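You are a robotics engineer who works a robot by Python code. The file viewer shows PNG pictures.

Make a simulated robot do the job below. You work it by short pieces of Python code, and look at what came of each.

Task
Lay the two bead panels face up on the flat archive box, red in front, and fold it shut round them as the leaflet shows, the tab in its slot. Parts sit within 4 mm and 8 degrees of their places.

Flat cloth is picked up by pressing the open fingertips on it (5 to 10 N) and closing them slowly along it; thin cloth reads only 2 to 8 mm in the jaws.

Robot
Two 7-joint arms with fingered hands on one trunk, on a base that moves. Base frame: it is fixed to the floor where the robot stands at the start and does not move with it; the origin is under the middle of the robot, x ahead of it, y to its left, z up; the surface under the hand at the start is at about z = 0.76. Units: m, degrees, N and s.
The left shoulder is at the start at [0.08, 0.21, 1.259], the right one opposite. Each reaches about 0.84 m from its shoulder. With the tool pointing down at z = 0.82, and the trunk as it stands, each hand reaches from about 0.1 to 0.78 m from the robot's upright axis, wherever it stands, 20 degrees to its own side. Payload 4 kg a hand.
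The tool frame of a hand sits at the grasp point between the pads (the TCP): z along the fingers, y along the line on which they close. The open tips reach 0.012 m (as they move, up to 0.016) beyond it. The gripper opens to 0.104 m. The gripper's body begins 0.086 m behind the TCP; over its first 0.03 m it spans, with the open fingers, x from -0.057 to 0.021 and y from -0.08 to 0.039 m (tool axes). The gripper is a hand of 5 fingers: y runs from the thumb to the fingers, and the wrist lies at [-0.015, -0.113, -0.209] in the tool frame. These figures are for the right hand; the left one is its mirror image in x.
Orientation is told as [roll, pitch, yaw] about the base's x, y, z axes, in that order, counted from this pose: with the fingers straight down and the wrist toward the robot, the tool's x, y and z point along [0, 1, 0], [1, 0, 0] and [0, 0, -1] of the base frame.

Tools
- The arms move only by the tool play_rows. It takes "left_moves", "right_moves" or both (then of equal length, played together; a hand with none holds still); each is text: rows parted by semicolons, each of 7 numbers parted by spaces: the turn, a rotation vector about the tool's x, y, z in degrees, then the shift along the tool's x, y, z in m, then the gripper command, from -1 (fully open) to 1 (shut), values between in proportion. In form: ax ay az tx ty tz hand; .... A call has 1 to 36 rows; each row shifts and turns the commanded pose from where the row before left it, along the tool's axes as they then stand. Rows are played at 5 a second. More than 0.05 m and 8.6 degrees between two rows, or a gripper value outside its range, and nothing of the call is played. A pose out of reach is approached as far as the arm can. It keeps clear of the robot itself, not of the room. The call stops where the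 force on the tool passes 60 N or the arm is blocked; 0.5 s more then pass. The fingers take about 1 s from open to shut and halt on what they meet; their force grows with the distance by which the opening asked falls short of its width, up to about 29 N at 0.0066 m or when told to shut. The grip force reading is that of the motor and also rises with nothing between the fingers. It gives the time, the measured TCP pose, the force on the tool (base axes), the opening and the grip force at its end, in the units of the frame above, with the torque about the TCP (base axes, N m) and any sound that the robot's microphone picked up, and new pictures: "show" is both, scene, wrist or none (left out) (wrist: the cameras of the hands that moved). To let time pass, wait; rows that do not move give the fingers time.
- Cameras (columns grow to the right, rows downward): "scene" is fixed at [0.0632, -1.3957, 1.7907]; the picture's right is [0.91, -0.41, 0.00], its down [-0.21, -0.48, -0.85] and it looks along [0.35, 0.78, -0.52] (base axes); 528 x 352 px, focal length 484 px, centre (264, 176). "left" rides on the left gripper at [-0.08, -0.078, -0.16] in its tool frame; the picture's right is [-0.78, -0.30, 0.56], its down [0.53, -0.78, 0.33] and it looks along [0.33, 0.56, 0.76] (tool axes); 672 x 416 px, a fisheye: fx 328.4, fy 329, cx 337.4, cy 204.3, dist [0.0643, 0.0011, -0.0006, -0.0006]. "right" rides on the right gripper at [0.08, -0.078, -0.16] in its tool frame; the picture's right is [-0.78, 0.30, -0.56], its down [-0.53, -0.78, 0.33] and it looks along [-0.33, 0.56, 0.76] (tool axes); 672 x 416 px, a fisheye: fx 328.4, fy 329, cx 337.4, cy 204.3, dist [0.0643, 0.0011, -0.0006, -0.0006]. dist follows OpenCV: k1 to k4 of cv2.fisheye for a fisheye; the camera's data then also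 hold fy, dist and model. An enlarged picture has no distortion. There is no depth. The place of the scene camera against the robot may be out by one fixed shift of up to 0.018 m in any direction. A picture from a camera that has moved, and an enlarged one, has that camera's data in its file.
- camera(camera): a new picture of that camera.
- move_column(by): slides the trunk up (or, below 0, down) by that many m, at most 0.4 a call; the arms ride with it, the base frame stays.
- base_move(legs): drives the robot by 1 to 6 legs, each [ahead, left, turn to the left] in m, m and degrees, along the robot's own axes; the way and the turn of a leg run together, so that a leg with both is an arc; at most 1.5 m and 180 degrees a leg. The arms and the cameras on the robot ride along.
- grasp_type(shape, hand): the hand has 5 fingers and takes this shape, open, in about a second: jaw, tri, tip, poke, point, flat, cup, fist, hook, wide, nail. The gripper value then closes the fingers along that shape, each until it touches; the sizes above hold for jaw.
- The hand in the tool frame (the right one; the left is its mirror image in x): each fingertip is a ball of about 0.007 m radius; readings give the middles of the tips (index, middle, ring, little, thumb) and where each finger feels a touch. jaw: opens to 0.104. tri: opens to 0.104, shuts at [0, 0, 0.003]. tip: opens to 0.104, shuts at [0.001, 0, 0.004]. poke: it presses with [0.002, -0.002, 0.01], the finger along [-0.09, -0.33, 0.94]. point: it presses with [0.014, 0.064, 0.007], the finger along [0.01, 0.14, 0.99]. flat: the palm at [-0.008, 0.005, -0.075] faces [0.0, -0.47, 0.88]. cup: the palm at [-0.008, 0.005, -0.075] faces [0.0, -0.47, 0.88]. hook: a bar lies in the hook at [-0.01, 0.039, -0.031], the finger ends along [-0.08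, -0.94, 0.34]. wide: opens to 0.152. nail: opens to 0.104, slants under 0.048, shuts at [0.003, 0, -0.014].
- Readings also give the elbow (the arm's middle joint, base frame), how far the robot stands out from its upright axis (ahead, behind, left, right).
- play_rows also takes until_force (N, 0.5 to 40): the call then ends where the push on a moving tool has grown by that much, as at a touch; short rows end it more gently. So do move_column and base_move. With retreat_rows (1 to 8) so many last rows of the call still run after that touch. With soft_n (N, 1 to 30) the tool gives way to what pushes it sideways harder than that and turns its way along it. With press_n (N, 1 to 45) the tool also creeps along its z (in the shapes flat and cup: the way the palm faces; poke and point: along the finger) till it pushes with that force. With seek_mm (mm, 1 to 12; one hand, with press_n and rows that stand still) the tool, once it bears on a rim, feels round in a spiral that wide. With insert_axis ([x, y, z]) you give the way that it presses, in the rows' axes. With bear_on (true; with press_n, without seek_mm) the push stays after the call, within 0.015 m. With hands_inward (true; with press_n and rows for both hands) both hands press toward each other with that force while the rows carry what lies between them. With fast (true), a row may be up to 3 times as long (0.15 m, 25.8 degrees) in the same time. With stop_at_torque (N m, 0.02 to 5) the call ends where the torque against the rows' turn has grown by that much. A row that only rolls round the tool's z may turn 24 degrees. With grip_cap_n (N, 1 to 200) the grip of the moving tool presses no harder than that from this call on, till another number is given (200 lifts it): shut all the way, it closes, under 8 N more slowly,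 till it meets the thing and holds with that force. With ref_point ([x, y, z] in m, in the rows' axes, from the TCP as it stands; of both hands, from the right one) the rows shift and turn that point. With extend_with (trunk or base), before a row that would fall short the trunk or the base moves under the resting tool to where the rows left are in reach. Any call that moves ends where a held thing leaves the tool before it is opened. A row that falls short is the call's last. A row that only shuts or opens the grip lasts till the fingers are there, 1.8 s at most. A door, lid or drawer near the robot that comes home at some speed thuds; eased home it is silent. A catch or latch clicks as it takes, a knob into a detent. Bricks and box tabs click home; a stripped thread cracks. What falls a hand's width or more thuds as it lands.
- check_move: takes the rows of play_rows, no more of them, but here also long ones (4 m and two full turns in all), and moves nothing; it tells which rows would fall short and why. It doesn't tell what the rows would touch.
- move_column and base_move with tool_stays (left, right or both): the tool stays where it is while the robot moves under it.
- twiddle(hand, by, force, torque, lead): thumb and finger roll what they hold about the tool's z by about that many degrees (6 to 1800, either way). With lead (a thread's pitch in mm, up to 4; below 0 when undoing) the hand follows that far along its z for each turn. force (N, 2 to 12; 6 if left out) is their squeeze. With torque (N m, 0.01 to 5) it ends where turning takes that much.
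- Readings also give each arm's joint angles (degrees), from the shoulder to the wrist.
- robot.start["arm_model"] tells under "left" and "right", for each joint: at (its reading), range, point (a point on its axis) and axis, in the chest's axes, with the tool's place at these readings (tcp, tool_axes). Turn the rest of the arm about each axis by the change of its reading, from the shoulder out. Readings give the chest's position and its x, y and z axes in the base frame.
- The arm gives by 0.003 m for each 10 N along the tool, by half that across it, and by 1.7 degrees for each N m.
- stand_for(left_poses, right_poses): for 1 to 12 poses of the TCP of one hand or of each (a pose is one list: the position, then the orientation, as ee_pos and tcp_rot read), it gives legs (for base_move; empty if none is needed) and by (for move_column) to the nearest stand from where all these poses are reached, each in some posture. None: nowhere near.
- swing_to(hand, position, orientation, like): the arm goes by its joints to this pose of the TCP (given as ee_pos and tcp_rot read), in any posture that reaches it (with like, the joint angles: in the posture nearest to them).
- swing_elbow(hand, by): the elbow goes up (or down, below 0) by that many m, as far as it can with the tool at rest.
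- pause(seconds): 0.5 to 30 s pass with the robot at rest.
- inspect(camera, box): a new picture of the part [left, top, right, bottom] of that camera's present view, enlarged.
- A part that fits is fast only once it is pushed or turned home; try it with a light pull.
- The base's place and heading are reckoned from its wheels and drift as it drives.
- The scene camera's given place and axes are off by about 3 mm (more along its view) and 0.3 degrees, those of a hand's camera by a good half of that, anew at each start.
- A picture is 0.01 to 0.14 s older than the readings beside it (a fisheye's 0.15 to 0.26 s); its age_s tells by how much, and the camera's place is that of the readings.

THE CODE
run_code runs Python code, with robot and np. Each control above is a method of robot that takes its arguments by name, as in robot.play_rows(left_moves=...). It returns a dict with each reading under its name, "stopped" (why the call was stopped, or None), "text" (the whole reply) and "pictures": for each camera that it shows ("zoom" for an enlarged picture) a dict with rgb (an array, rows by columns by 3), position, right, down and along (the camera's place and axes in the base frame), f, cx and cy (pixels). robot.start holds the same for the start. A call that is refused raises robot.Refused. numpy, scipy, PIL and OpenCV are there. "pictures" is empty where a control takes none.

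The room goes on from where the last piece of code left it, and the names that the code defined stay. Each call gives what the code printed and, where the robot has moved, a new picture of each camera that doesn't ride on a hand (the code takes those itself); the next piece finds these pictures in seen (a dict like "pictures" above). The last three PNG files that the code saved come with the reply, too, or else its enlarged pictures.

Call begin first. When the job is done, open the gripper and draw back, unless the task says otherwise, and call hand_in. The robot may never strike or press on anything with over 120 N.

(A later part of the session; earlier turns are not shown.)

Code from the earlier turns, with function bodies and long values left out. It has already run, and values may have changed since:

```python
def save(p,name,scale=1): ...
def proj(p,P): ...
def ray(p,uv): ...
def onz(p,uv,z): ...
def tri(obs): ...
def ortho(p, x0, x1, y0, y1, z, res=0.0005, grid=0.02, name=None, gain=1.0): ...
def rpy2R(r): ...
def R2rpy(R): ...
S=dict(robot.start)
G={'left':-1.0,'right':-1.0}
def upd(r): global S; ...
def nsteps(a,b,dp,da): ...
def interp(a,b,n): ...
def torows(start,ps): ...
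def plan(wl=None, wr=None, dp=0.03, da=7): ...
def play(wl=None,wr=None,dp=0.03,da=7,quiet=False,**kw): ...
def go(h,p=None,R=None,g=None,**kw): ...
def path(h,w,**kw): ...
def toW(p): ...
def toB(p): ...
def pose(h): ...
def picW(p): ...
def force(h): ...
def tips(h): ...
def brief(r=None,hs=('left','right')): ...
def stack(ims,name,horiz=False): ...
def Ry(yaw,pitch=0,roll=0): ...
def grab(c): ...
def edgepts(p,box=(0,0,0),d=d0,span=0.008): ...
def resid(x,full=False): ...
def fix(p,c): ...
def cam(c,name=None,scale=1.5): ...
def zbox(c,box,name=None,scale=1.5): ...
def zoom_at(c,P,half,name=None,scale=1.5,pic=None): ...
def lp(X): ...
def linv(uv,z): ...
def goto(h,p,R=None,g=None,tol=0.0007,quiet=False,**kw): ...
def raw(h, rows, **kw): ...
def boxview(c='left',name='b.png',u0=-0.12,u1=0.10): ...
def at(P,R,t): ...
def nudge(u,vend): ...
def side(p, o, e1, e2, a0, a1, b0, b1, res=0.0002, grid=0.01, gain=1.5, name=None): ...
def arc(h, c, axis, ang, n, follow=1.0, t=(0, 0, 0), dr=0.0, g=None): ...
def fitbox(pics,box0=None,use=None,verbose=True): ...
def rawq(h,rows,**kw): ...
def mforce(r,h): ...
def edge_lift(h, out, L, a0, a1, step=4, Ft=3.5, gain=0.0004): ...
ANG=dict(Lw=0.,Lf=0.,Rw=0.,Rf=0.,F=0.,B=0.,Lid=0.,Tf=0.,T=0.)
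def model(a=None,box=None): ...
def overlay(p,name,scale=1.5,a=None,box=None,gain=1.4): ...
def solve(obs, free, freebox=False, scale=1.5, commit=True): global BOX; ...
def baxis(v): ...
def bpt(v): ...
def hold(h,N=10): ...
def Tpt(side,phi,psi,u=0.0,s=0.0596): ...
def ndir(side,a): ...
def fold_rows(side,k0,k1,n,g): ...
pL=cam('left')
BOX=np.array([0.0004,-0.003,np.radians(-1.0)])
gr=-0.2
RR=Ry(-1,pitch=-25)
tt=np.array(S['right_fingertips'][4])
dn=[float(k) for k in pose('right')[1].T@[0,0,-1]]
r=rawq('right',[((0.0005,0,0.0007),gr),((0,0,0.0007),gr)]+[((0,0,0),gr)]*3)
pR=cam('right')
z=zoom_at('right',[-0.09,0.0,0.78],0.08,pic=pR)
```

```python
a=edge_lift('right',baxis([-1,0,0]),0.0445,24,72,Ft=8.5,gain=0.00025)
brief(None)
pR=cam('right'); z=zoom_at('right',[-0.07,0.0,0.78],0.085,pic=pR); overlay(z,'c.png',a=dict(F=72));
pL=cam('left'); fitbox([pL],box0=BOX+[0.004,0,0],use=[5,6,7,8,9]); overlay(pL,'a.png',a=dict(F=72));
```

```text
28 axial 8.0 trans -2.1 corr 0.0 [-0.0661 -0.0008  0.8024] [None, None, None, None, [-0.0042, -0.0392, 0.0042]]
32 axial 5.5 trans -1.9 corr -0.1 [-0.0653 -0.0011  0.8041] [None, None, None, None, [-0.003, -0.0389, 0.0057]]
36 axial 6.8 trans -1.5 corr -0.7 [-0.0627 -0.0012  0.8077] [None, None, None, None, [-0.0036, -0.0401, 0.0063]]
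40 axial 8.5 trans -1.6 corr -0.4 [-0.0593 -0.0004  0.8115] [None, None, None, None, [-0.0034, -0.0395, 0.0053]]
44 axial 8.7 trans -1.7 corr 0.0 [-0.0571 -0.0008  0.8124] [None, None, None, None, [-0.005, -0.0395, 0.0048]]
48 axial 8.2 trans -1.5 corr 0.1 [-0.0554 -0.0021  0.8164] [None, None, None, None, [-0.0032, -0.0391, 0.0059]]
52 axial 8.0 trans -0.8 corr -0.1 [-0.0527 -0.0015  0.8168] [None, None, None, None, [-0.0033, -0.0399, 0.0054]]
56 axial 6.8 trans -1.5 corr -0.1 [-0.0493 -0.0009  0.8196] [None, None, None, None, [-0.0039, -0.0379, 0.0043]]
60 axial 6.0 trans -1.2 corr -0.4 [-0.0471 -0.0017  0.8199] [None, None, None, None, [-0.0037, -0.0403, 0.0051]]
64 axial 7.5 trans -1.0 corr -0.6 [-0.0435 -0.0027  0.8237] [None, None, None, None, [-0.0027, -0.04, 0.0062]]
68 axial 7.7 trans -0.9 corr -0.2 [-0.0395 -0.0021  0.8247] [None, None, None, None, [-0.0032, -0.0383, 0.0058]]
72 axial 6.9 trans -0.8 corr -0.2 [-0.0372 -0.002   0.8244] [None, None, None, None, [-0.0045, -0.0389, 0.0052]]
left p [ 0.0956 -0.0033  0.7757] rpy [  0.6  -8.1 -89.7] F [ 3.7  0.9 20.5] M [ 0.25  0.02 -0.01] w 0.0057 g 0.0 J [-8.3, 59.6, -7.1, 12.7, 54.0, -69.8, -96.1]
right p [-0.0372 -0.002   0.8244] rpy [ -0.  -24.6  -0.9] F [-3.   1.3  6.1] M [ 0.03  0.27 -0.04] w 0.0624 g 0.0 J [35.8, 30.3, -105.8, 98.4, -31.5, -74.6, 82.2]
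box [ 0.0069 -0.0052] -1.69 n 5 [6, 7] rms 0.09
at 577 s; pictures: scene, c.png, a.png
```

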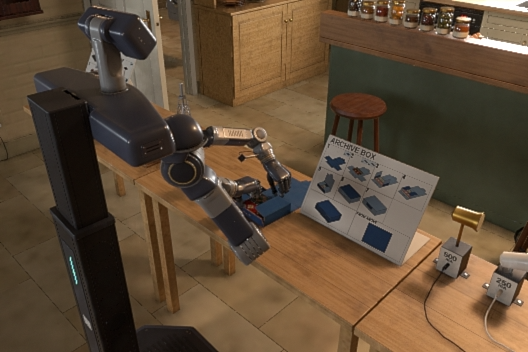

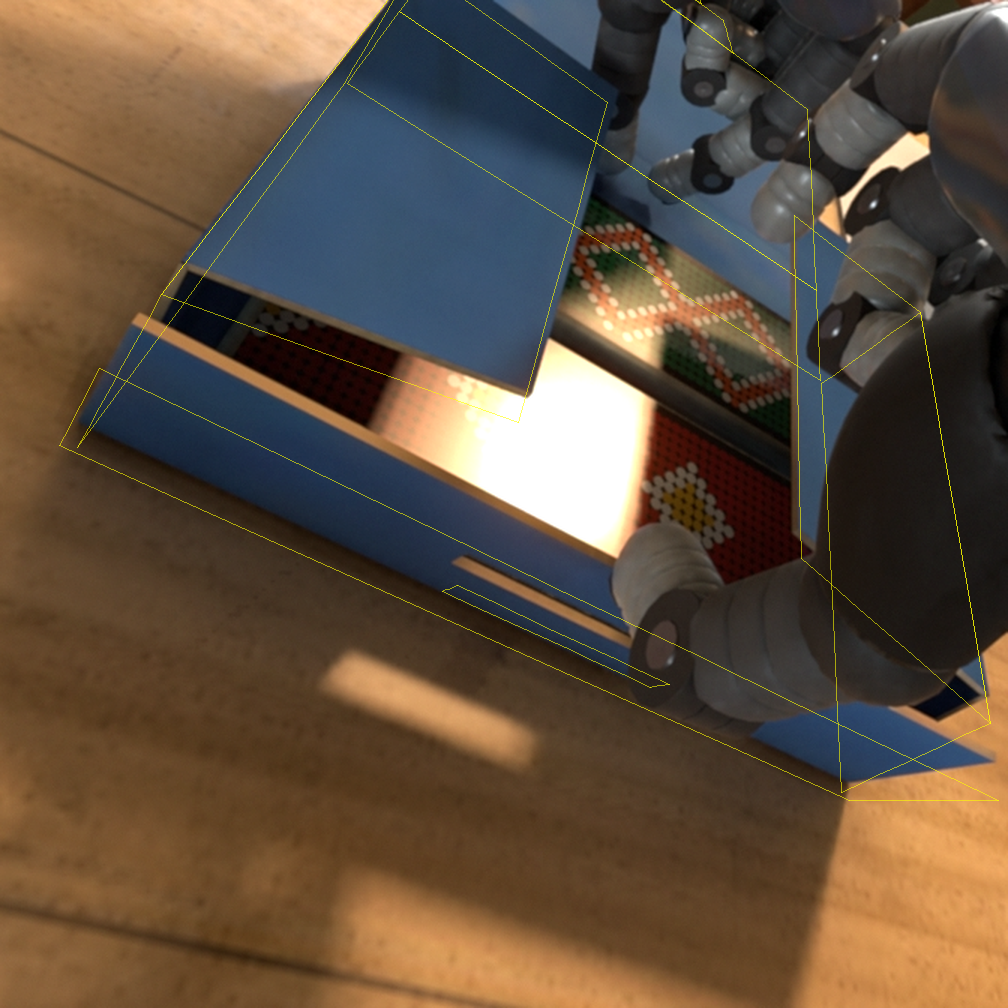

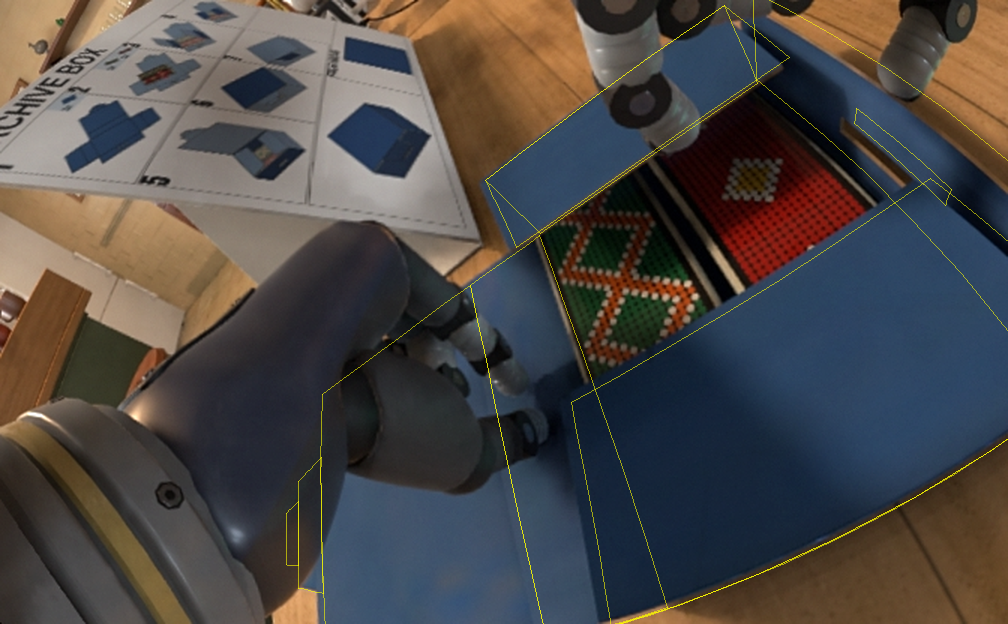

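```python
solve([(z,{'F1l':(135,320),'F1r':(996,760),'F0r':(848,780),'Lw1f':(185,266),'Lf1f':(527,391),'Rf1f':(795,533)})],['F','Lw','Lf','Rf'],True)
a=edge_lift('right',baxis([-1,0,0]),0.0445,76,85,step=3,Ft=6.5,gain=0.00025)
pR=cam('right'); z=zoom_at('right',[-0.07,0.0,0.78],0.085,pic=pR); overlay(z,'c.png',a=dict(F=88));
```

```text
{'F': 75.3, 'Lw': 87.5, 'Lf': 88.4, 'Rf': 87.1} box [ 0.0064 -0.0037] -1.63 res mm [0.2 0.5 0.5 0.3 0.3 0.6]
79 axial 6.1 trans -1.2 corr 0.0 [-0.0348 -0.0015  0.8252] [None, None, None, None, [-0.0041, -0.0394, 0.0048]]
82 axial 6.0 trans -1.2 corr -0.1 [-0.0327 -0.0028  0.8253] [None, None, None, None, [-0.0029, -0.0376, 0.0061]]
85 axial 7.1 trans -0.9 corr -0.1 [-0.0302 -0.0021  0.8253] [None, None, None, None, [-0.0043, -0.0387, 0.0051]]
at 581 s; pictures: scene, c.png
```

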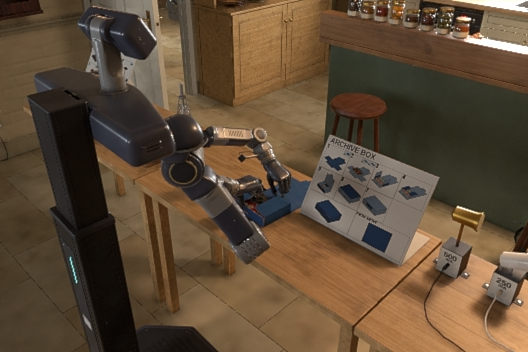

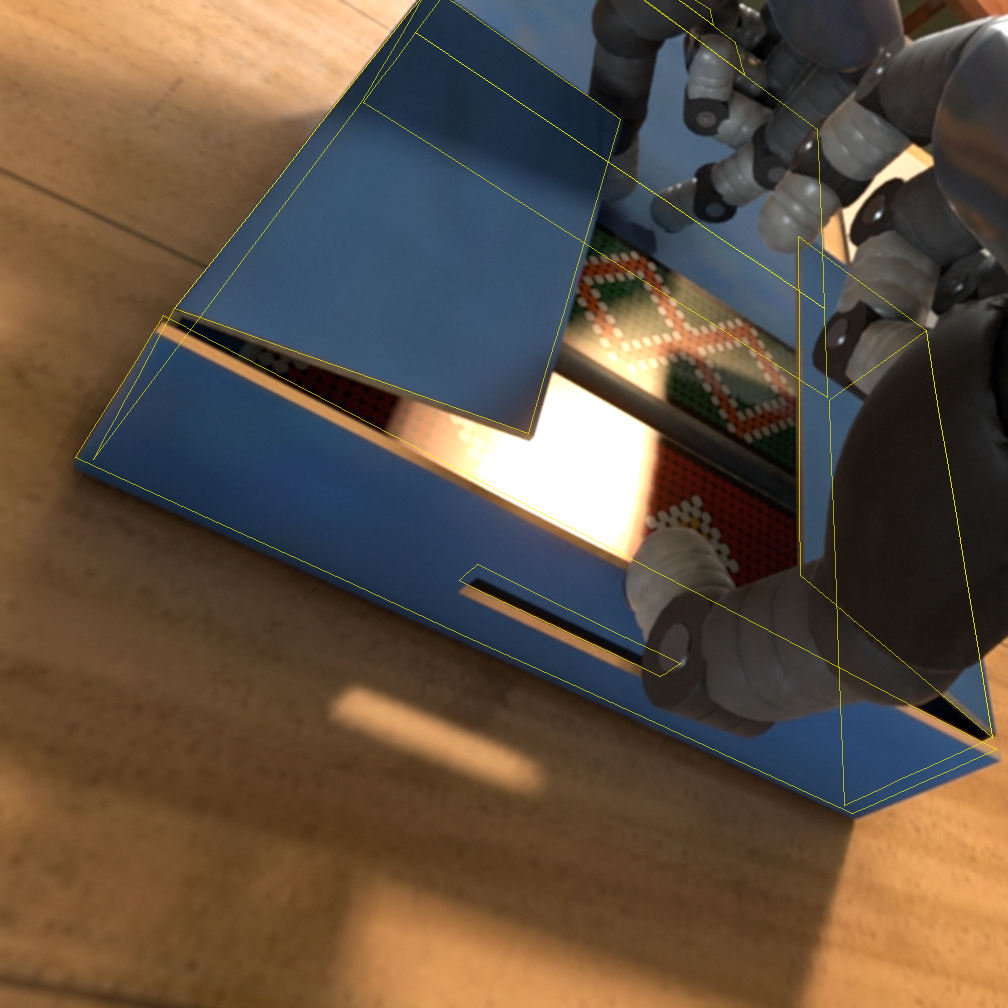

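```python
for i in range(4):
    r=upd(robot.pause(seconds=5)); print(mforce(r,'right'))
def arcrows(out,L0,a0,L1,a1,n,g):
    out=np.array(out,float); P=[(L0+(L1-L0)*i/n)*(out*np.cos(np.radians(a0+(a1-a0)*i/n))+np.array([0,0,1])*np.sin(np.radians(a0+(a1-a0)*i/n))) for i in range(n+1)]
    return [(P[i+1]-P[i],g) for i in range(n)]
o=baxis([-1,0,0])
r=rawq('right',arcrows(o,0.0445,85,0.0455,62,8,gr)+arcrows(o,0.0455,62,0.062,50,6,gr)+[((-0.01,0,0),gr)]*2+[((0,0,0),gr)]*3); brief(r,['right'])
robot.pause(seconds=3)
pR=cam('right'); z=zoom_at('right',[-0.07,0.0,0.78],0.095,pic=pR); overlay(z,'c.png',a=dict(F=62));
```

```text
[-1.3146  0.7668  6.49  ]
[-0.9515  0.3078  3.91  ]
[-0.5153  0.0986  2.09  ]
[ 0.0632 -0.0633 -0.16  ]
right p [-0.0858 -0.0027  0.8274] rpy [ -0.  -24.9  -0.9] F [ 0.8 -0.5  0. ] M [-0.01  0.01  0.04] w 0.0622 g 0.0 J [41.5, 29.0, -117.8, 104.6, -36.2, -81.6, 85.3]
   > left_mean force: [1.09, 1.18, 18.68]
   > left_still pressing with: 18
   > left_touch: [-, -, -, -, [-0.0032, -0.0146, 0.0123]]
   > right_mean force: [-0.25, -0.03, 0.03]
at 608 s; pictures: scene, c.png
```

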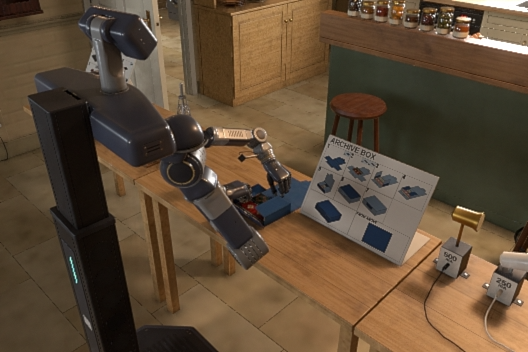

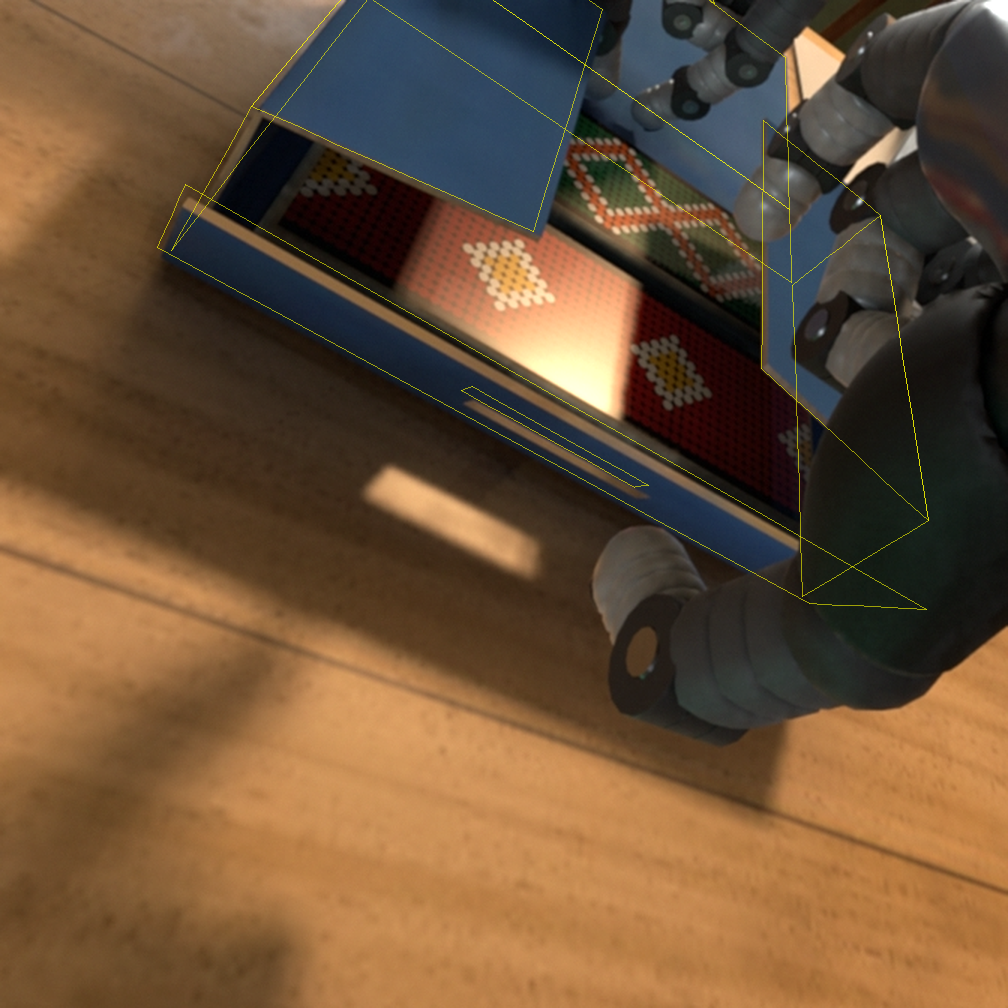

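```python
RR=Ry(-1.5,pitch=-25)
goto('right',at([-0.102,-0.003,0.795],RR,tt),RR,g=gr)
r=raw('right',[((0.002,0,0.00005),gr)]*14+[((0,0,0),gr)]*3)
r=raw('right',[((0.0007,0,0),gr)]*14,until_force=2.0)
print(tips('right')[4])
r=upd(robot.pause(seconds=2)); print(mforce(r,'right'))
pR=cam('right'); z=zoom_at('right',[-0.06,0.0,0.78],0.095,pic=pR); overlay(z,'c.png',a=dict(F=90));
```

```text
right p [-0.0634 -0.0023  0.8074] rpy [  0.  -24.9  -1.3] F [0.9 0.1 0.3] M [-0.01 -0.02  0.01] w 0.0622 g 0.0 J [39.6, 28.4, -113.8, 98.6, -36.1, -76.6, 86.6]
   > left_still pressing with: 18
   > left_touch: [-, -, -, -, [-0.0025, -0.015, 0.0127]]
right p [-0.0361 -0.0004  0.8083] rpy [  0.3 -25.1  -1.7] F [-1.3 -0.5 -0.6] M [ 0.05 -0.01  0.01] w 0.0624 g 0.0 J [35.1, 29.5, -106.7, 95.0, -33.8, -73.5, 85.7]
   > left_mean force: [0.52, 1.0, 18.76]
   > left_still pressing with: 18
   > left_touch: [-, -, -, -, [-0.003, -0.0154, 0.0118]]
   > right_mean force: [-0.73, 0.17, 0.08]
   > right_touch: [-, -, -, -, [0.0003, -0.033, -0.0017]]
right p [-0.0299 -0.0008  0.8083] rpy [  0.3 -25.1  -1.7] F [-1.6 -0.5  1.6] M [-0.    0.02  0.01] w 0.0624 g 0.0 J [34.1, 29.7, -105.1, 94.2, -33.2, -72.9, 85.2]
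   > left_still pressing with: 18
   > left_touch: [-, -, -, -, [-0.0027, -0.0135, 0.0116]]
   > right_touch: [-, -, -, -, [0.0002, -0.0339, -0.001]]
   > stopped in row 11 (right hand): the force on the tool changed by as much as was asked; the commanded pose now lies on the row's line, as far along as the tool got
[-0.0678  0.0004  0.795 ]
[-2.3497 -0.1207  0.26  ]
at 618 s; pictures: scene, c.png
```

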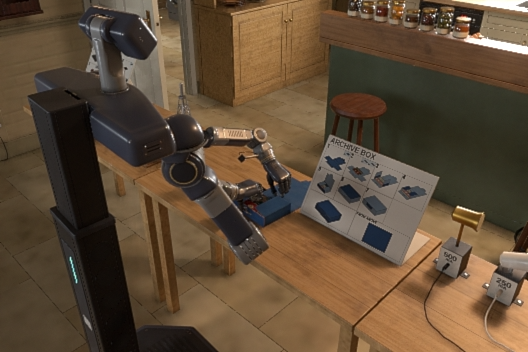

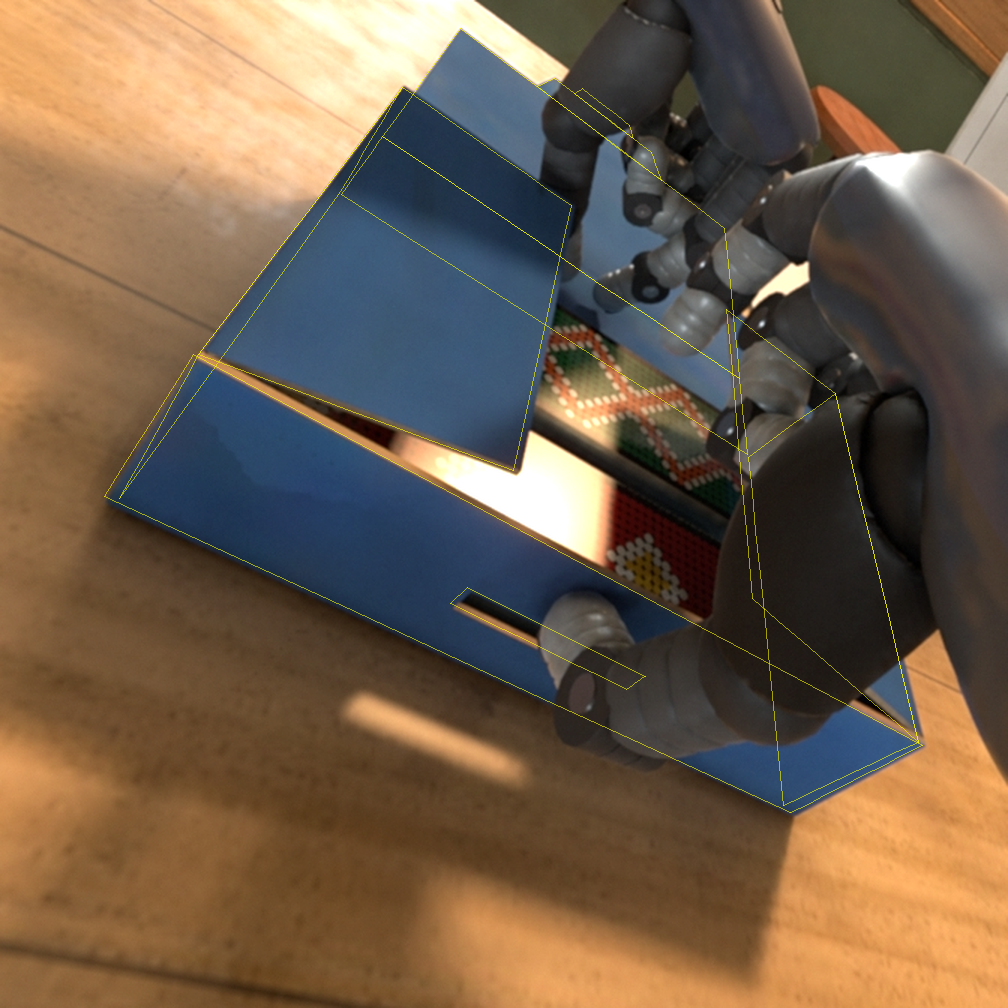

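```python
r=raw('right',[((0.0005,0,0),gr)]+[((0,0,0),gr)]*3)
for i in range(4):
    r=upd(robot.pause(seconds=15)); print(mforce(r,'right'))
for i in range(6):
    r=rawq('right',[((-0.0015,0,0),gr)]*2+[((0,0,0),gr)]*6); print(tips('right')[4],mforce(r,'right'),r.get('right_touch'))
r=rawq('right',[((-0.004,0,0),gr)]*6)
robot.pause(seconds=3)
pR=cam('right'); z=zoom_at('right',[-0.06,0.0,0.78],0.095,pic=pR); overlay(z,'c.png',a=dict(F=70));
```

```text
right p [-0.0295  0.0001  0.8093] rpy [  0.3 -25.   -1.7] F [-3.2  1.   0.6] M [ 0.    0.09 -0.01] w 0.0624 g 0.0 J [34.0, 29.8, -105.0, 94.2, -33.1, -72.7, 85.1]
   > left_mean force: [1.61, 0.71, 18.13]
   > left_still pressing with: 18
   > left_touch: [-, -, -, -, [-0.0028, -0.0139, 0.0123]]
   > right_mean force: [-3.13, -1.28, 0.4]
   > right_touch: [-, -, -, -, [0.0005, -0.0335, -0.0009]]
[-3.6553  0.2635  0.09  ]
[-3.396   0.2505  0.05  ]
[-3.257   0.1302  0.09  ]
[-3.1338  0.0573  0.03  ]
[-0.0698 -0.      0.796 ] [-0.6514  0.0387 -0.38  ] [None, None, None, None, [0.0, -0.0326, -0.0007]]
[-0.0713 -0.0009  0.7949] [-0.4019 -0.2557  0.23  ] [None, None, None, None, [-0.0013, -0.0316, -0.0019]]
[-0.0759 -0.0003  0.7955] [-0.5218 -0.0468 -0.23  ] None
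[-0.0774  0.0003  0.7938] [-0.2873  0.3703 -0.03  ] None
[-0.0812 -0.0007  0.7948] [0.0982 0.1359 0.2   ] None
[-0.0835  0.0013  0.7946] [-0.0252  0.0506  0.01  ] None
at 694 s; pictures: scene, c.png
```

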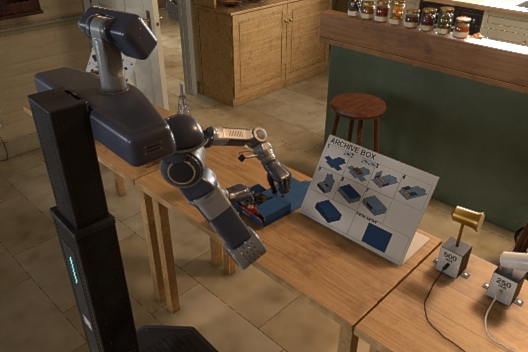

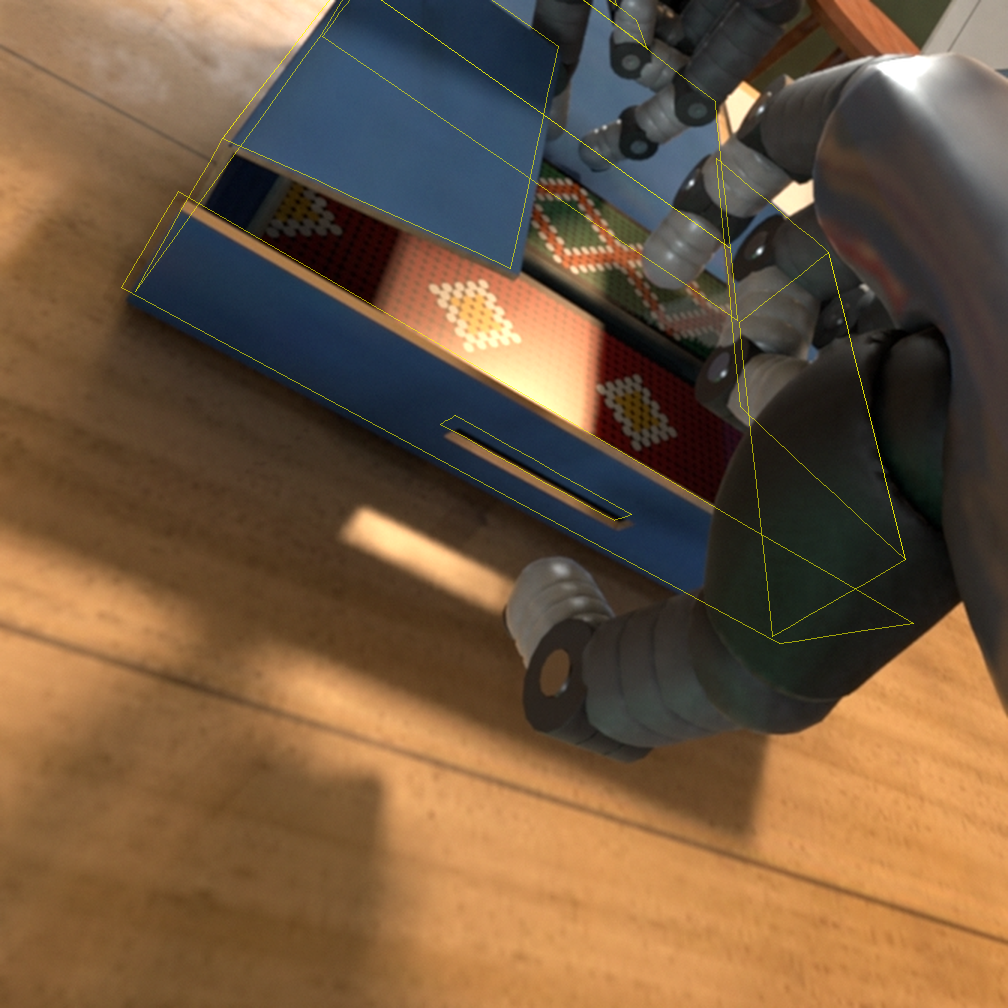

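```python
ANG.update(F=69)
raw('left',[((0,0,0.002),0.85)]*6+[((0,0,0.012),0.85)]*6)
goto('left',[0.05,0.12,0.88],Ry(-30),g=-1,quiet=True)
goto('right',[-0.16,-0.03,0.87],Ry(0,pitch=-25),quiet=True)
r=upd(robot.base_move(legs=[[0.08,0,0]])); print(r['robot x, y, heading'],r['stopped']); brief()
r=upd(robot.grasp_type(shape='nail',hand='left')); G['left']=-1
goto('left',[0.17,0.08,0.87],Ry(-2,pitch=8),g=-0.08)
robot.pause(seconds=0.5)
pL=cam('left'); b=fitbox([pL],use=[5,6,7,8,9,10,11]); overlay(pL,'a.png',box=b); pR=cam('right'); overlay(pR,'b.png',box=b); print(toW(S['right_elbow']),toW(S['left_elbow']))
ortho(pL,0.05,0.33,-0.16,0.14,0.762,res=0.0003,name='c.png',gain=1.3);
```

```text
left p [ 0.0927 -0.0041  0.8486] rpy [ -0.2  -7.9 -89.6] F [-0.3  0.2  0.7] M [-0.02  0.05  0.02] w 0.009 g 0.2 J [-6.7, 55.8, -8.0, 34.0, 51.1, -81.5, -81.9]
[0.252, -0.1806, 18.3] None
left p [0.1273 0.1201 0.881 ] rpy [ -0.1  -0.1 -30.3] F [ 0.2 -1.1 -0.4] M [ 0.02 -0.03  0.01] w 0.0995 g 0.1 J [-0.1, 28.4, -6.3, 89.0, 17.2, -82.4, -20.4]
right p [-0.0773 -0.0309  0.8708] rpy [ -0.1 -25.1   0.2] F [-0.5  1.   0. ] M [0.02 0.02 0.  ] w 0.0623 g 0.0 J [49.3, 34.3, -136.9, 121.3, -39.8, -95.9, 88.2]
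left p [0.1687 0.0804 0.8703] rpy [ 0.1  8.2 -1.7] F [0.2 0.6 0.1] M [ 0.03 -0.05  0.  ] w 0.0555 g 0.1 J [-11.7, 39.9, -7.6, 71.7, -3.6, -83.6, 16.7]
box [ 0.0076 -0.0057] -1.01 n 50 [5, 6, 7, 8, 9, 10, 11] rms 0.36
[-0.241  -0.3423  0.9689] [-0.174   0.1878  0.9668]
at 710 s; pictures: scene, a.png, b.png, c.png
```

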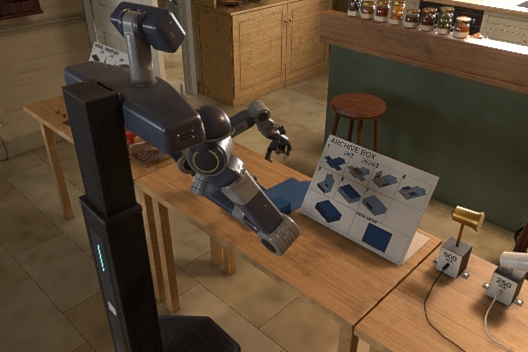

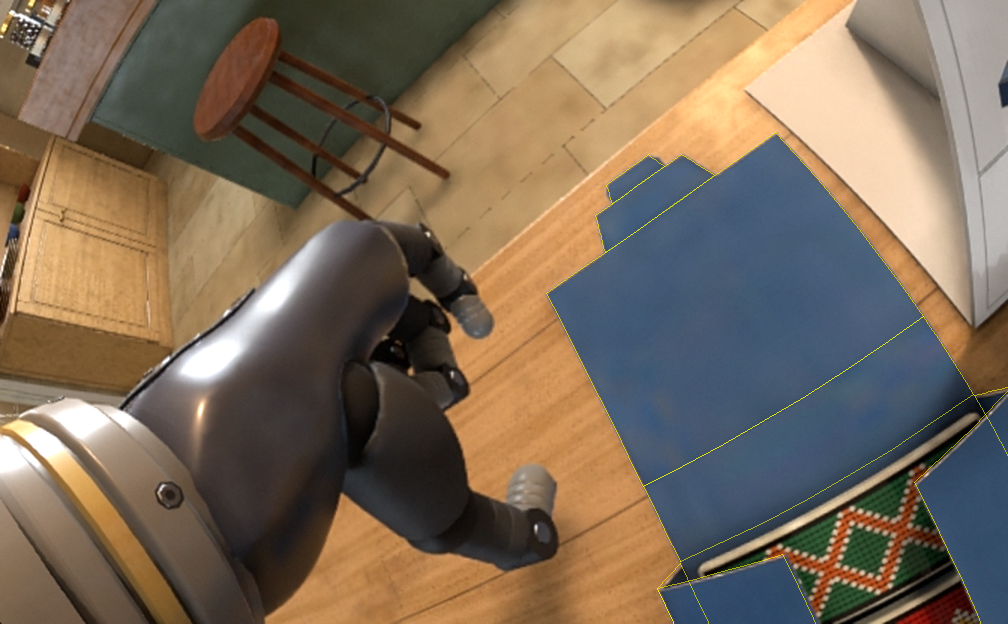

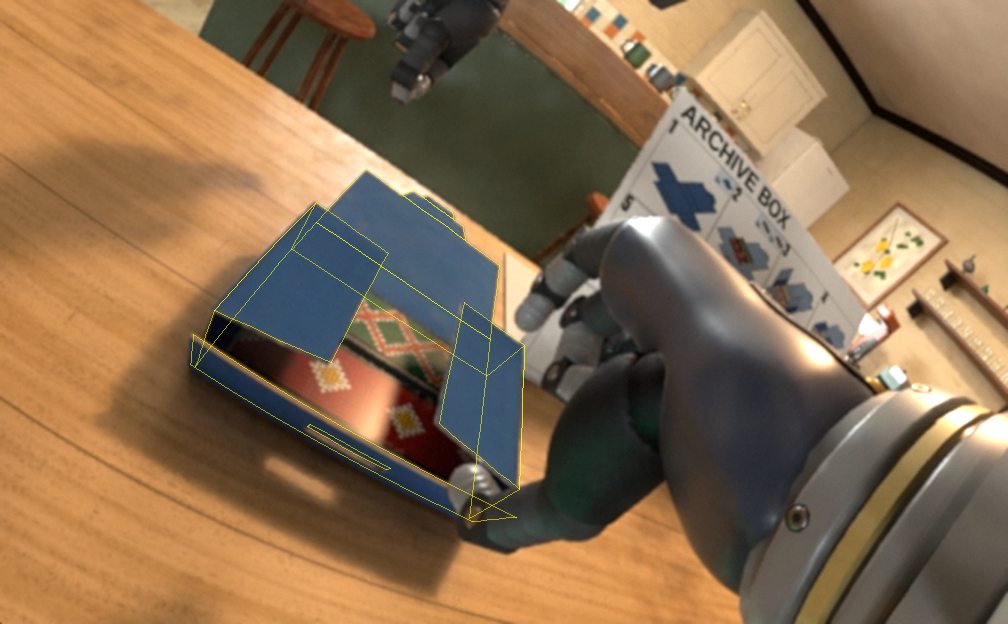

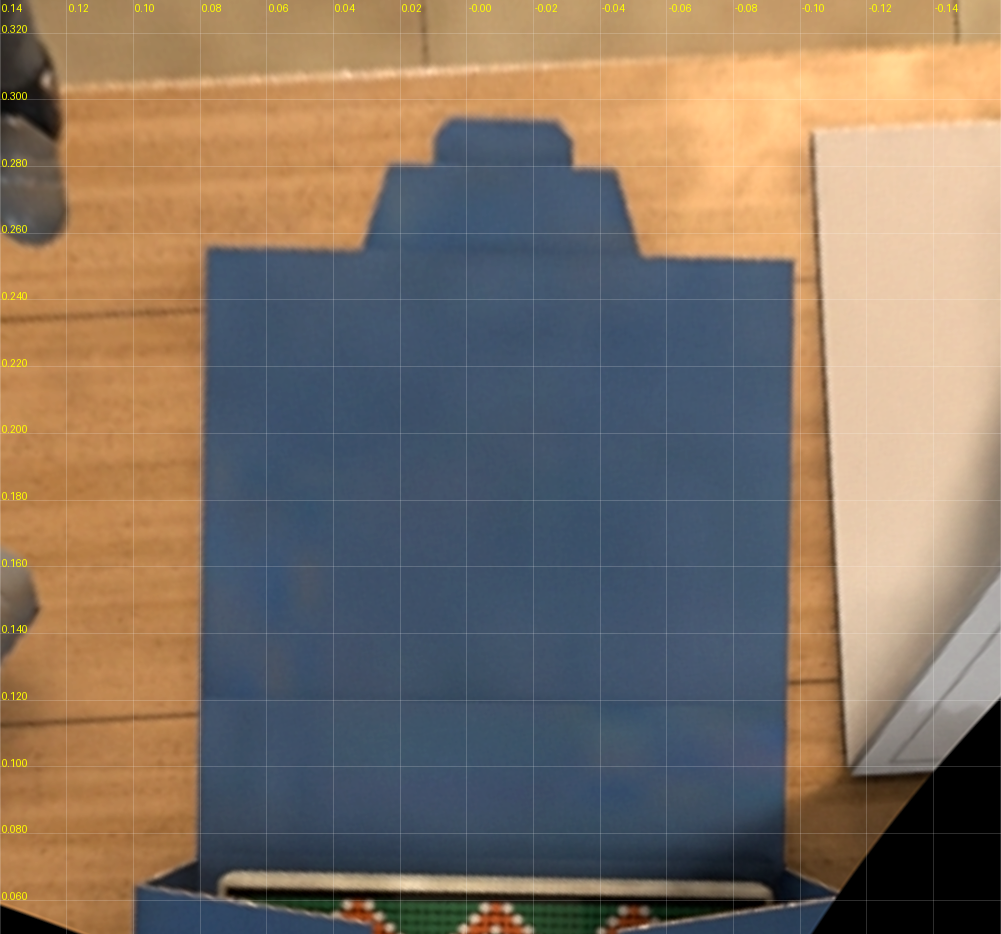

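```python
BOX=b; RR=Ry(-1,pitch=-25); tt=np.array(S['right_fingertips'][4])
go('left',[0.22,0.055,0.84],Ry(-1,pitch=8),quiet=True)
goto('right',at([-0.10,0.05,0.83],RR,tt),RR,quiet=True)
goto('right',at([-0.095,0.05,0.794],RR,tt),RR)
r=raw('right',[((0.002,0,0),gr)]*11+[((0,0,0),gr)]*2)
r=raw('right',[((0.0006,0,0),gr)]*12,until_force=1.2); print(tips('right')[[0,4]])
gl=-0.08; RL=Ry(-1,pitch=8); ti=np.array(S['left_fingertips'][0])
goto('left',at([0.272,0.052,0.783],RL,ti),RL,g=gl)
r=raw('left',[((0,0,-0.0015),gl)]*16,until_force=2.0)
r=raw('left',[((0,0,0),gl)]*4,press_n=3)
print(S['left_fingertips'],tips('left')[[0,4]])
pL=cam('left'); z=zoom_at('left',tips('left')[0],0.04,'c.png',pic=pL)
```

```text
right p [-0.0581  0.0498  0.8084] rpy [  0.3 -24.6  -1.2] F [ 0.4  0.2 -1. ] M [ 0.02 -0.02 -0.03] w 0.0623 g 0.0 J [34.9, 14.9, -116.1, 98.7, -48.0, -84.9, 85.3]
right p [-0.0381  0.0499  0.8099] rpy [  0.3 -24.6  -1.2] F [-0.1  0.8 -0.4] M [ 0.01  0.02 -0.03] w 0.0623 g 0.0 J [34.5, 13.2, -110.4, 97.5, -48.4, -80.5, 82.0]
   > left_mean force: [-0.19, 0.19, 0.25]
   > right_mean force: [-0.42, -0.11, 0.17]
right p [-0.0322  0.0491  0.8083] rpy [  0.3 -24.6  -1.2] F [-0.1  0.7  0.6] M [ 0.03  0.02 -0.02] w 0.0623 g 0.0 J [34.2, 13.2, -108.7, 97.1, -48.0, -79.2, 81.2]
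   > right_touch: [-, -, -, -, [-0.0005, -0.0322, -0.0017]]
[[ 0.0005  0.0496  0.8258]
 [-0.0705  0.0497  0.7955]]
left p [0.2373 0.0506 0.7797] rpy [-0.1  8.1 -0.8] F [-0.1  0.   0. ] M [-0.03  0.04 -0.01] w 0.0555 g 0.2 J [-14.8, 51.0, -7.6, 35.1, -4.5, -58.6, 21.9]
   > right_touch: [-, -, -, -, [0.0001, -0.0321, -0.0021]]
left p [0.237  0.0508 0.7651] rpy [-0.2  7.9 -0.8] F [0.3 0.3 2. ] M [ 0.02 -0.11 -0.02] w 0.0559 g 0.1 J [-15.0, 51.2, -7.6, 32.0, -4.7, -55.5, 22.4]
   > left_touch: [[-0.0037, 0.0341, 0.0001], -, -, -, -]
   > right_touch: [-, -, -, -, [0.0004, -0.0326, -0.0028]]
   > stopped in row 13 (left hand): the force on the tool changed by as much as was asked; the commanded pose now lies on the row's line, as far along as the tool got
left p [0.2378 0.0532 0.7649] rpy [-0.   7.8 -0.7] F [-0.2  1.4  3. ] M [-0.02 -0.08  0.04] w 0.0556 g 0.1 J [-14.9, 51.2, -7.6, 31.9, -4.8, -55.3, 22.3]
   > left_mean force: [-0.05, -0.05, 2.72]
   > left_touch: [[-0.0038, 0.0331, 0.0007], -, -, -, -]
   > right_mean force: [-0.31, -0.14, -0.31]
   > right_touch: [-, -, -, -, [0.0002, -0.0319, -0.0028]]
[[-0.0014, 0.0336, -0.0083], [0.0096, -0.0041, -0.0468], [0.0252, -0.0066, -0.0555], [0.0361, -0.0084, -0.0619], [-0.0004, -0.0362, -0.0089]] [[0.2722 0.0514 0.7686]
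 [0.2031 0.0532 0.7786]]
at 727 s; pictures: scene, c.png
```

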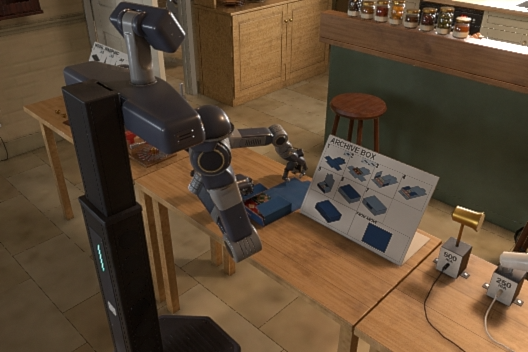

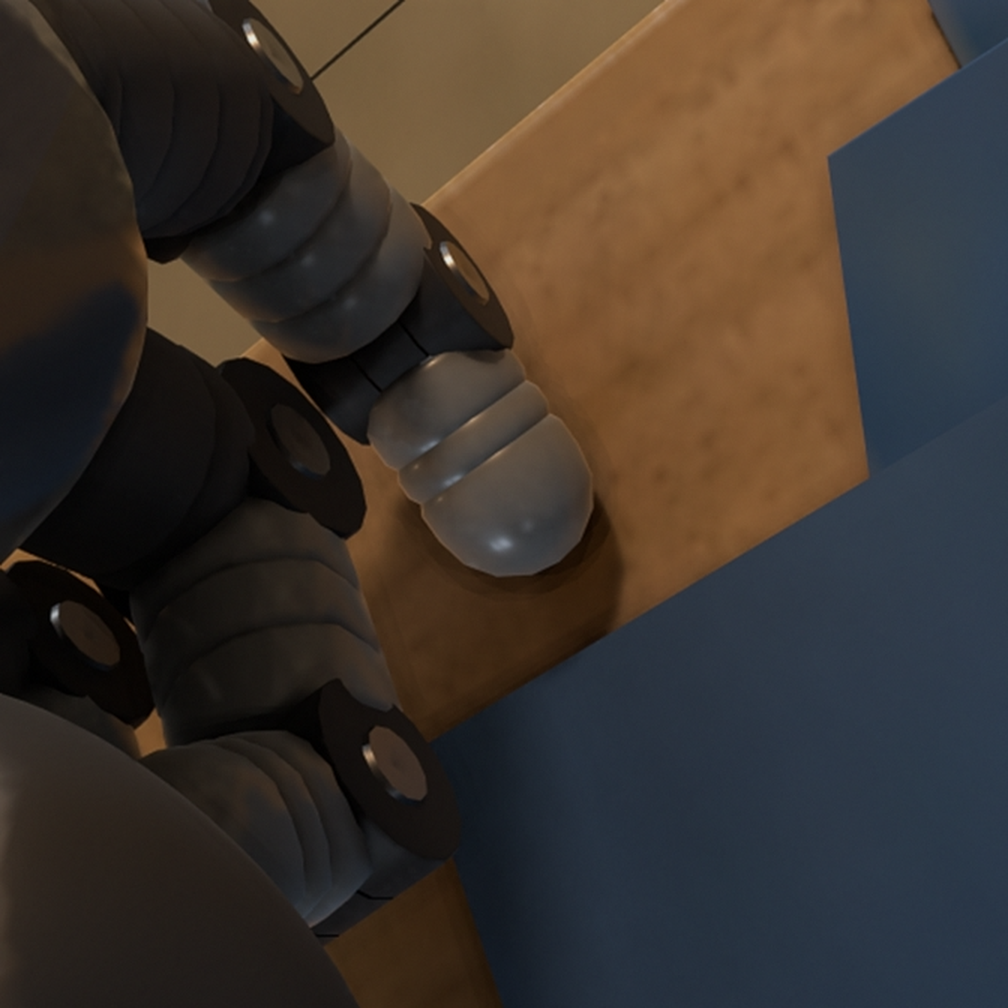

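```python
r=raw('right',[((0.001,0,0),gr)]*3+[((0,0,0),gr)]*3)
raw('left',[((0,0,0.004),gl)]*3)
gl=0.15; RL=Ry(-1,pitch=12); go('left',g=gl,quiet=True); go('left',g=gl,quiet=True); ti=np.array(S['left_fingertips'][0])
goto('left',at([0.270,0.052,0.780],RL,ti),RL,g=gl)
r=raw('left',[((0,0,-0.0015),gl)]*16,until_force=2.0)
dn=[float(k) for k in pose('left')[1].T@[0,0,-1]]
r=raw('left',[((0,0,0),gl)]*4,press_n=3,insert_axis=dn)
print(S['left_fingertips'],tips('left')[[0,4]])
for i in range(12):
    r=rawq('left',[((-0.001,0,0),gl)]*2+[((0,0,0),gl)]*3,press_n=3,insert_axis=dn); F=mforce(r,'left'); print(tips('left')[0],F,r.get('left_touch'),mforce(r,'right'))
    if F[0]>3.8: break
pL=cam('left'); z=zoom_at('left',tips('left')[0],0.04,'c.png',pic=pL)
```

```text
right p [-0.0299  0.0491  0.8092] rpy [  0.3 -24.7  -1.2] F [0.2 0.2 0.8] M [-0.02 -0.02  0.03] w 0.062 g 0.0 J [33.9, 13.0, -107.9, 96.8, -48.1, -78.7, 81.0]
   > left_mean force: [-1.2, -0.19, 2.57]
   > left_touch: [[-0.0037, 0.0342, 0.0005], -, -, -, -]
   > right_mean force: [-0.69, -0.35, -0.26]
   > right_touch: [-, -, -, -, [0.0007, -0.0312, -0.002]]
left p [0.2371 0.0518 0.7751] rpy [-0.1  8.1 -0.6] F [-0.1  0.3  0.5] M [-0.02 -0.   -0.02] w 0.0566 g 0.1 J [-14.9, 51.1, -7.5, 34.2, -4.6, -57.7, 22.0]
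   > right_touch: [-, -, -, -, [0.0, -0.0316, -0.0019]]
left p [0.2368 0.0518 0.7737] rpy [-0.  12.2 -1.2] F [ 0.7 -0.1  0.3] M [-0.02  0.04  0.04] w 0.0434 g 0.1 J [-15.0, 56.0, -6.7, 26.2, -2.7, -58.3, 19.8]
   > right_touch: [-, -, -, -, [-0.0004, -0.0321, -0.0028]]
left p [0.2391 0.0528 0.7595] rpy [-0.  12.2 -1.2] F [0.7 1.1 1.1] M [ 0.01 -0.01  0.01] w 0.0437 g 0.0 J [-15.2, 56.6, -6.7, 22.4, -2.9, -55.2, 20.3]
   > left_touch: [[-0.0038, 0.0336, -0.0078], -, -, -, -]
   > right_touch: [-, -, -, -, [-0.0002, -0.0321, -0.002]]
   > stopped in row 11 (left hand): the force on the tool changed by as much as was asked; the commanded pose now lies on the row's line, as far along as the tool got
left p [0.2388 0.0526 0.7591] rpy [-0.  12.  -1.1] F [0.4 0.7 2.7] M [ 0.01 -0.09  0.03] w 0.0437 g 0.1 J [-15.2, 56.4, -6.7, 22.7, -2.9, -55.1, 20.3]
   > left_mean force: [-0.15, 0.66, 1.91]
   > left_touch: [[-0.0039, 0.0334, -0.0076], -, -, -, -]
   > right_mean force: [-0.61, -0.38, -0.22]
   > right_touch: [-, -, -, -, [-0.0006, -0.032, -0.0019]]
[[-0.0006, 0.03, -0.0143], [0.0096, -0.0041, -0.0468], [0.0252, -0.0066, -0.0555], [0.0361, -0.0084, -0.0619], [-0.0015, -0.0301, -0.0146]] [[0.2711 0.0514 0.7669]
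 [0.2124 0.0516 0.7796]]
[0.2688 0.0505 0.7665] [ 1.3502 -0.0616  3.09  ] [[-0.0032, 0.0341, -0.0072], None, None, None, None] [-0.6922  0.2633  0.    ]
[0.2678 0.0515 0.7668] [ 2.2039 -0.1575  2.88  ] [[-0.0018, 0.0316, -0.0072], None, None, None, None] [-0.6736  0.0039 -0.24  ]
[0.2648 0.0508 0.7655] [2.6121 0.0856 2.5   ] [[-0.0017, 0.0311, -0.007], None, None, None, None] [-1.0756 -0.3466  0.15  ]
[0.2612 0.0519 0.7671] [ 2.4915 -0.338   3.22  ] [[-0.0018, 0.0325, -0.0076], None, None, None, None] [-0.999   0.2604  0.13  ]
[0.2615 0.0511 0.7677] [ 1.9479 -0.0718  3.77  ] [[-0.002, 0.0309, -0.007], None, None, None, None] [-0.8412 -0.0243 -0.57  ]
[0.2595 0.0507 0.7697] [3.365  0.2871 3.23  ] [[-0.0007, 0.0305, -0.0069], None, None, None, None] [-1.1013 -0.7703  0.55  ]
[0.2571 0.0511 0.7675] [5.1523 0.8069 2.2   ] [[0.0008, 0.0283, -0.007], None, None, None, None] [-3.5547 -0.2236  0.5   ]
at 747 s; pictures: scene, c.png
```

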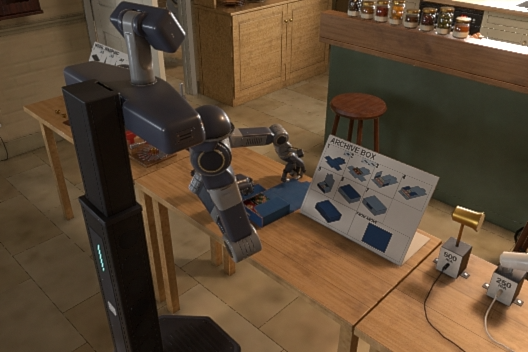

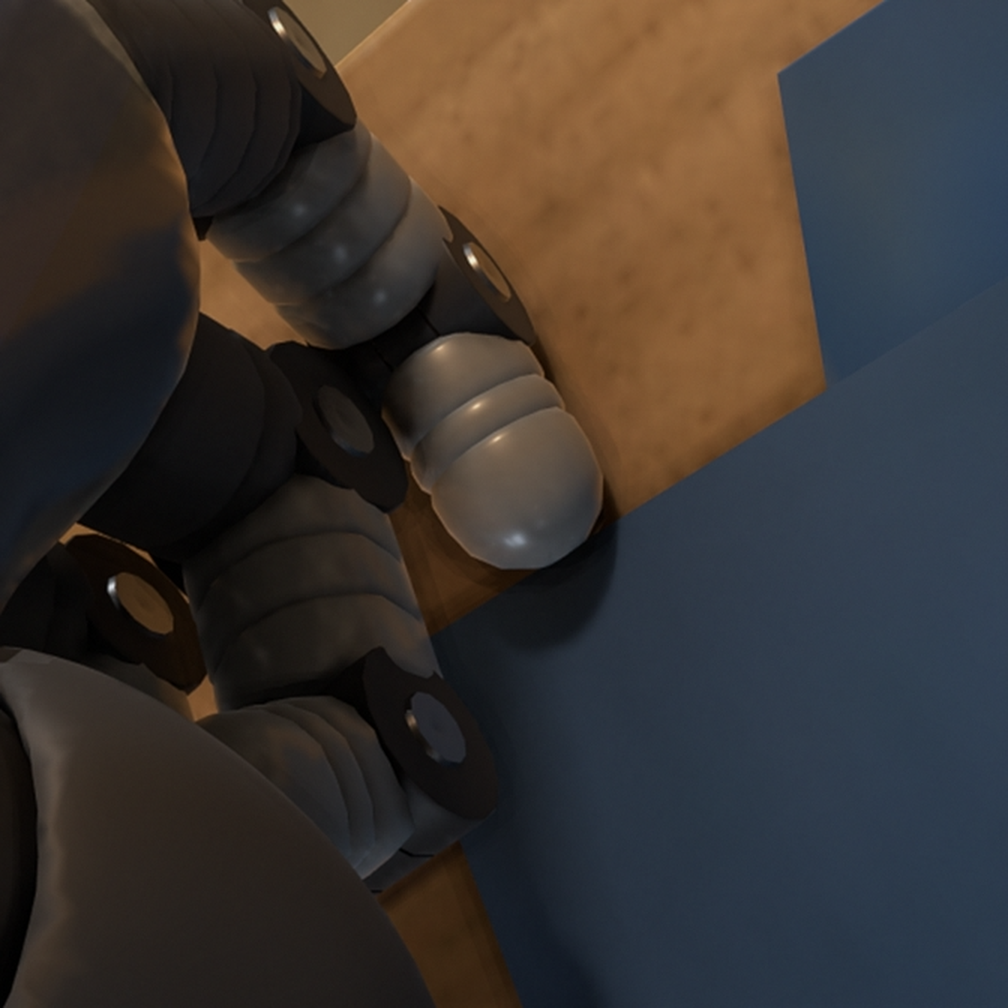

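```python
r=rawq('left',[((-0.0003,0,0.0007),gl),((0,0,0.0007),gl)]+[((0,0,0),gl)]*3); print(mforce(r,'left'),pose('left')[0])
a=edge_lift('left',baxis([1,0,0]),0.137,0,12,step=2,Ft=4.0,gain=0.0004)
pR=cam('right'); overlay(pR,'b.png',a=dict(F=90,B=4,Lid=8)); pL=cam('left'); z=zoom_at('left',tips('left')[0],0.06,'c.png',pic=pL)
```

```text
[5.323  0.7814 1.75  ] [0.2244 0.0529 0.759 ]
2 axial 5.0 trans 0.1 corr 0.0 [0.2249 0.0536 0.7632] [[0.0044, 0.0256, -0.0086], None, None, None, None]
4 axial 5.5 trans -0.5 corr 0.4 [0.2237 0.0527 0.769 ] [[0.0039, 0.0245, -0.0084], None, None, None, None]
6 axial 5.1 trans -0.2 corr 0.6 [0.2241 0.0536 0.7724] [[0.0038, 0.0251, -0.0066], None, None, None, None]
8 axial 4.3 trans -0.5 corr 0.4 [0.2234 0.0536 0.7774] [[0.004, 0.0244, -0.0073], None, None, None, None]
10 axial 4.9 trans -0.5 corr 0.1 [0.2215 0.0528 0.7821] [[0.0038, 0.0263, -0.0072], None, None, None, None]
12 axial 4.8 trans -0.3 corr 0.3 [0.2215 0.0548 0.7879] [[0.004, 0.0261, -0.0079], None, None, None, None]
at 755 s; pictures: scene, b.png, c.png
```

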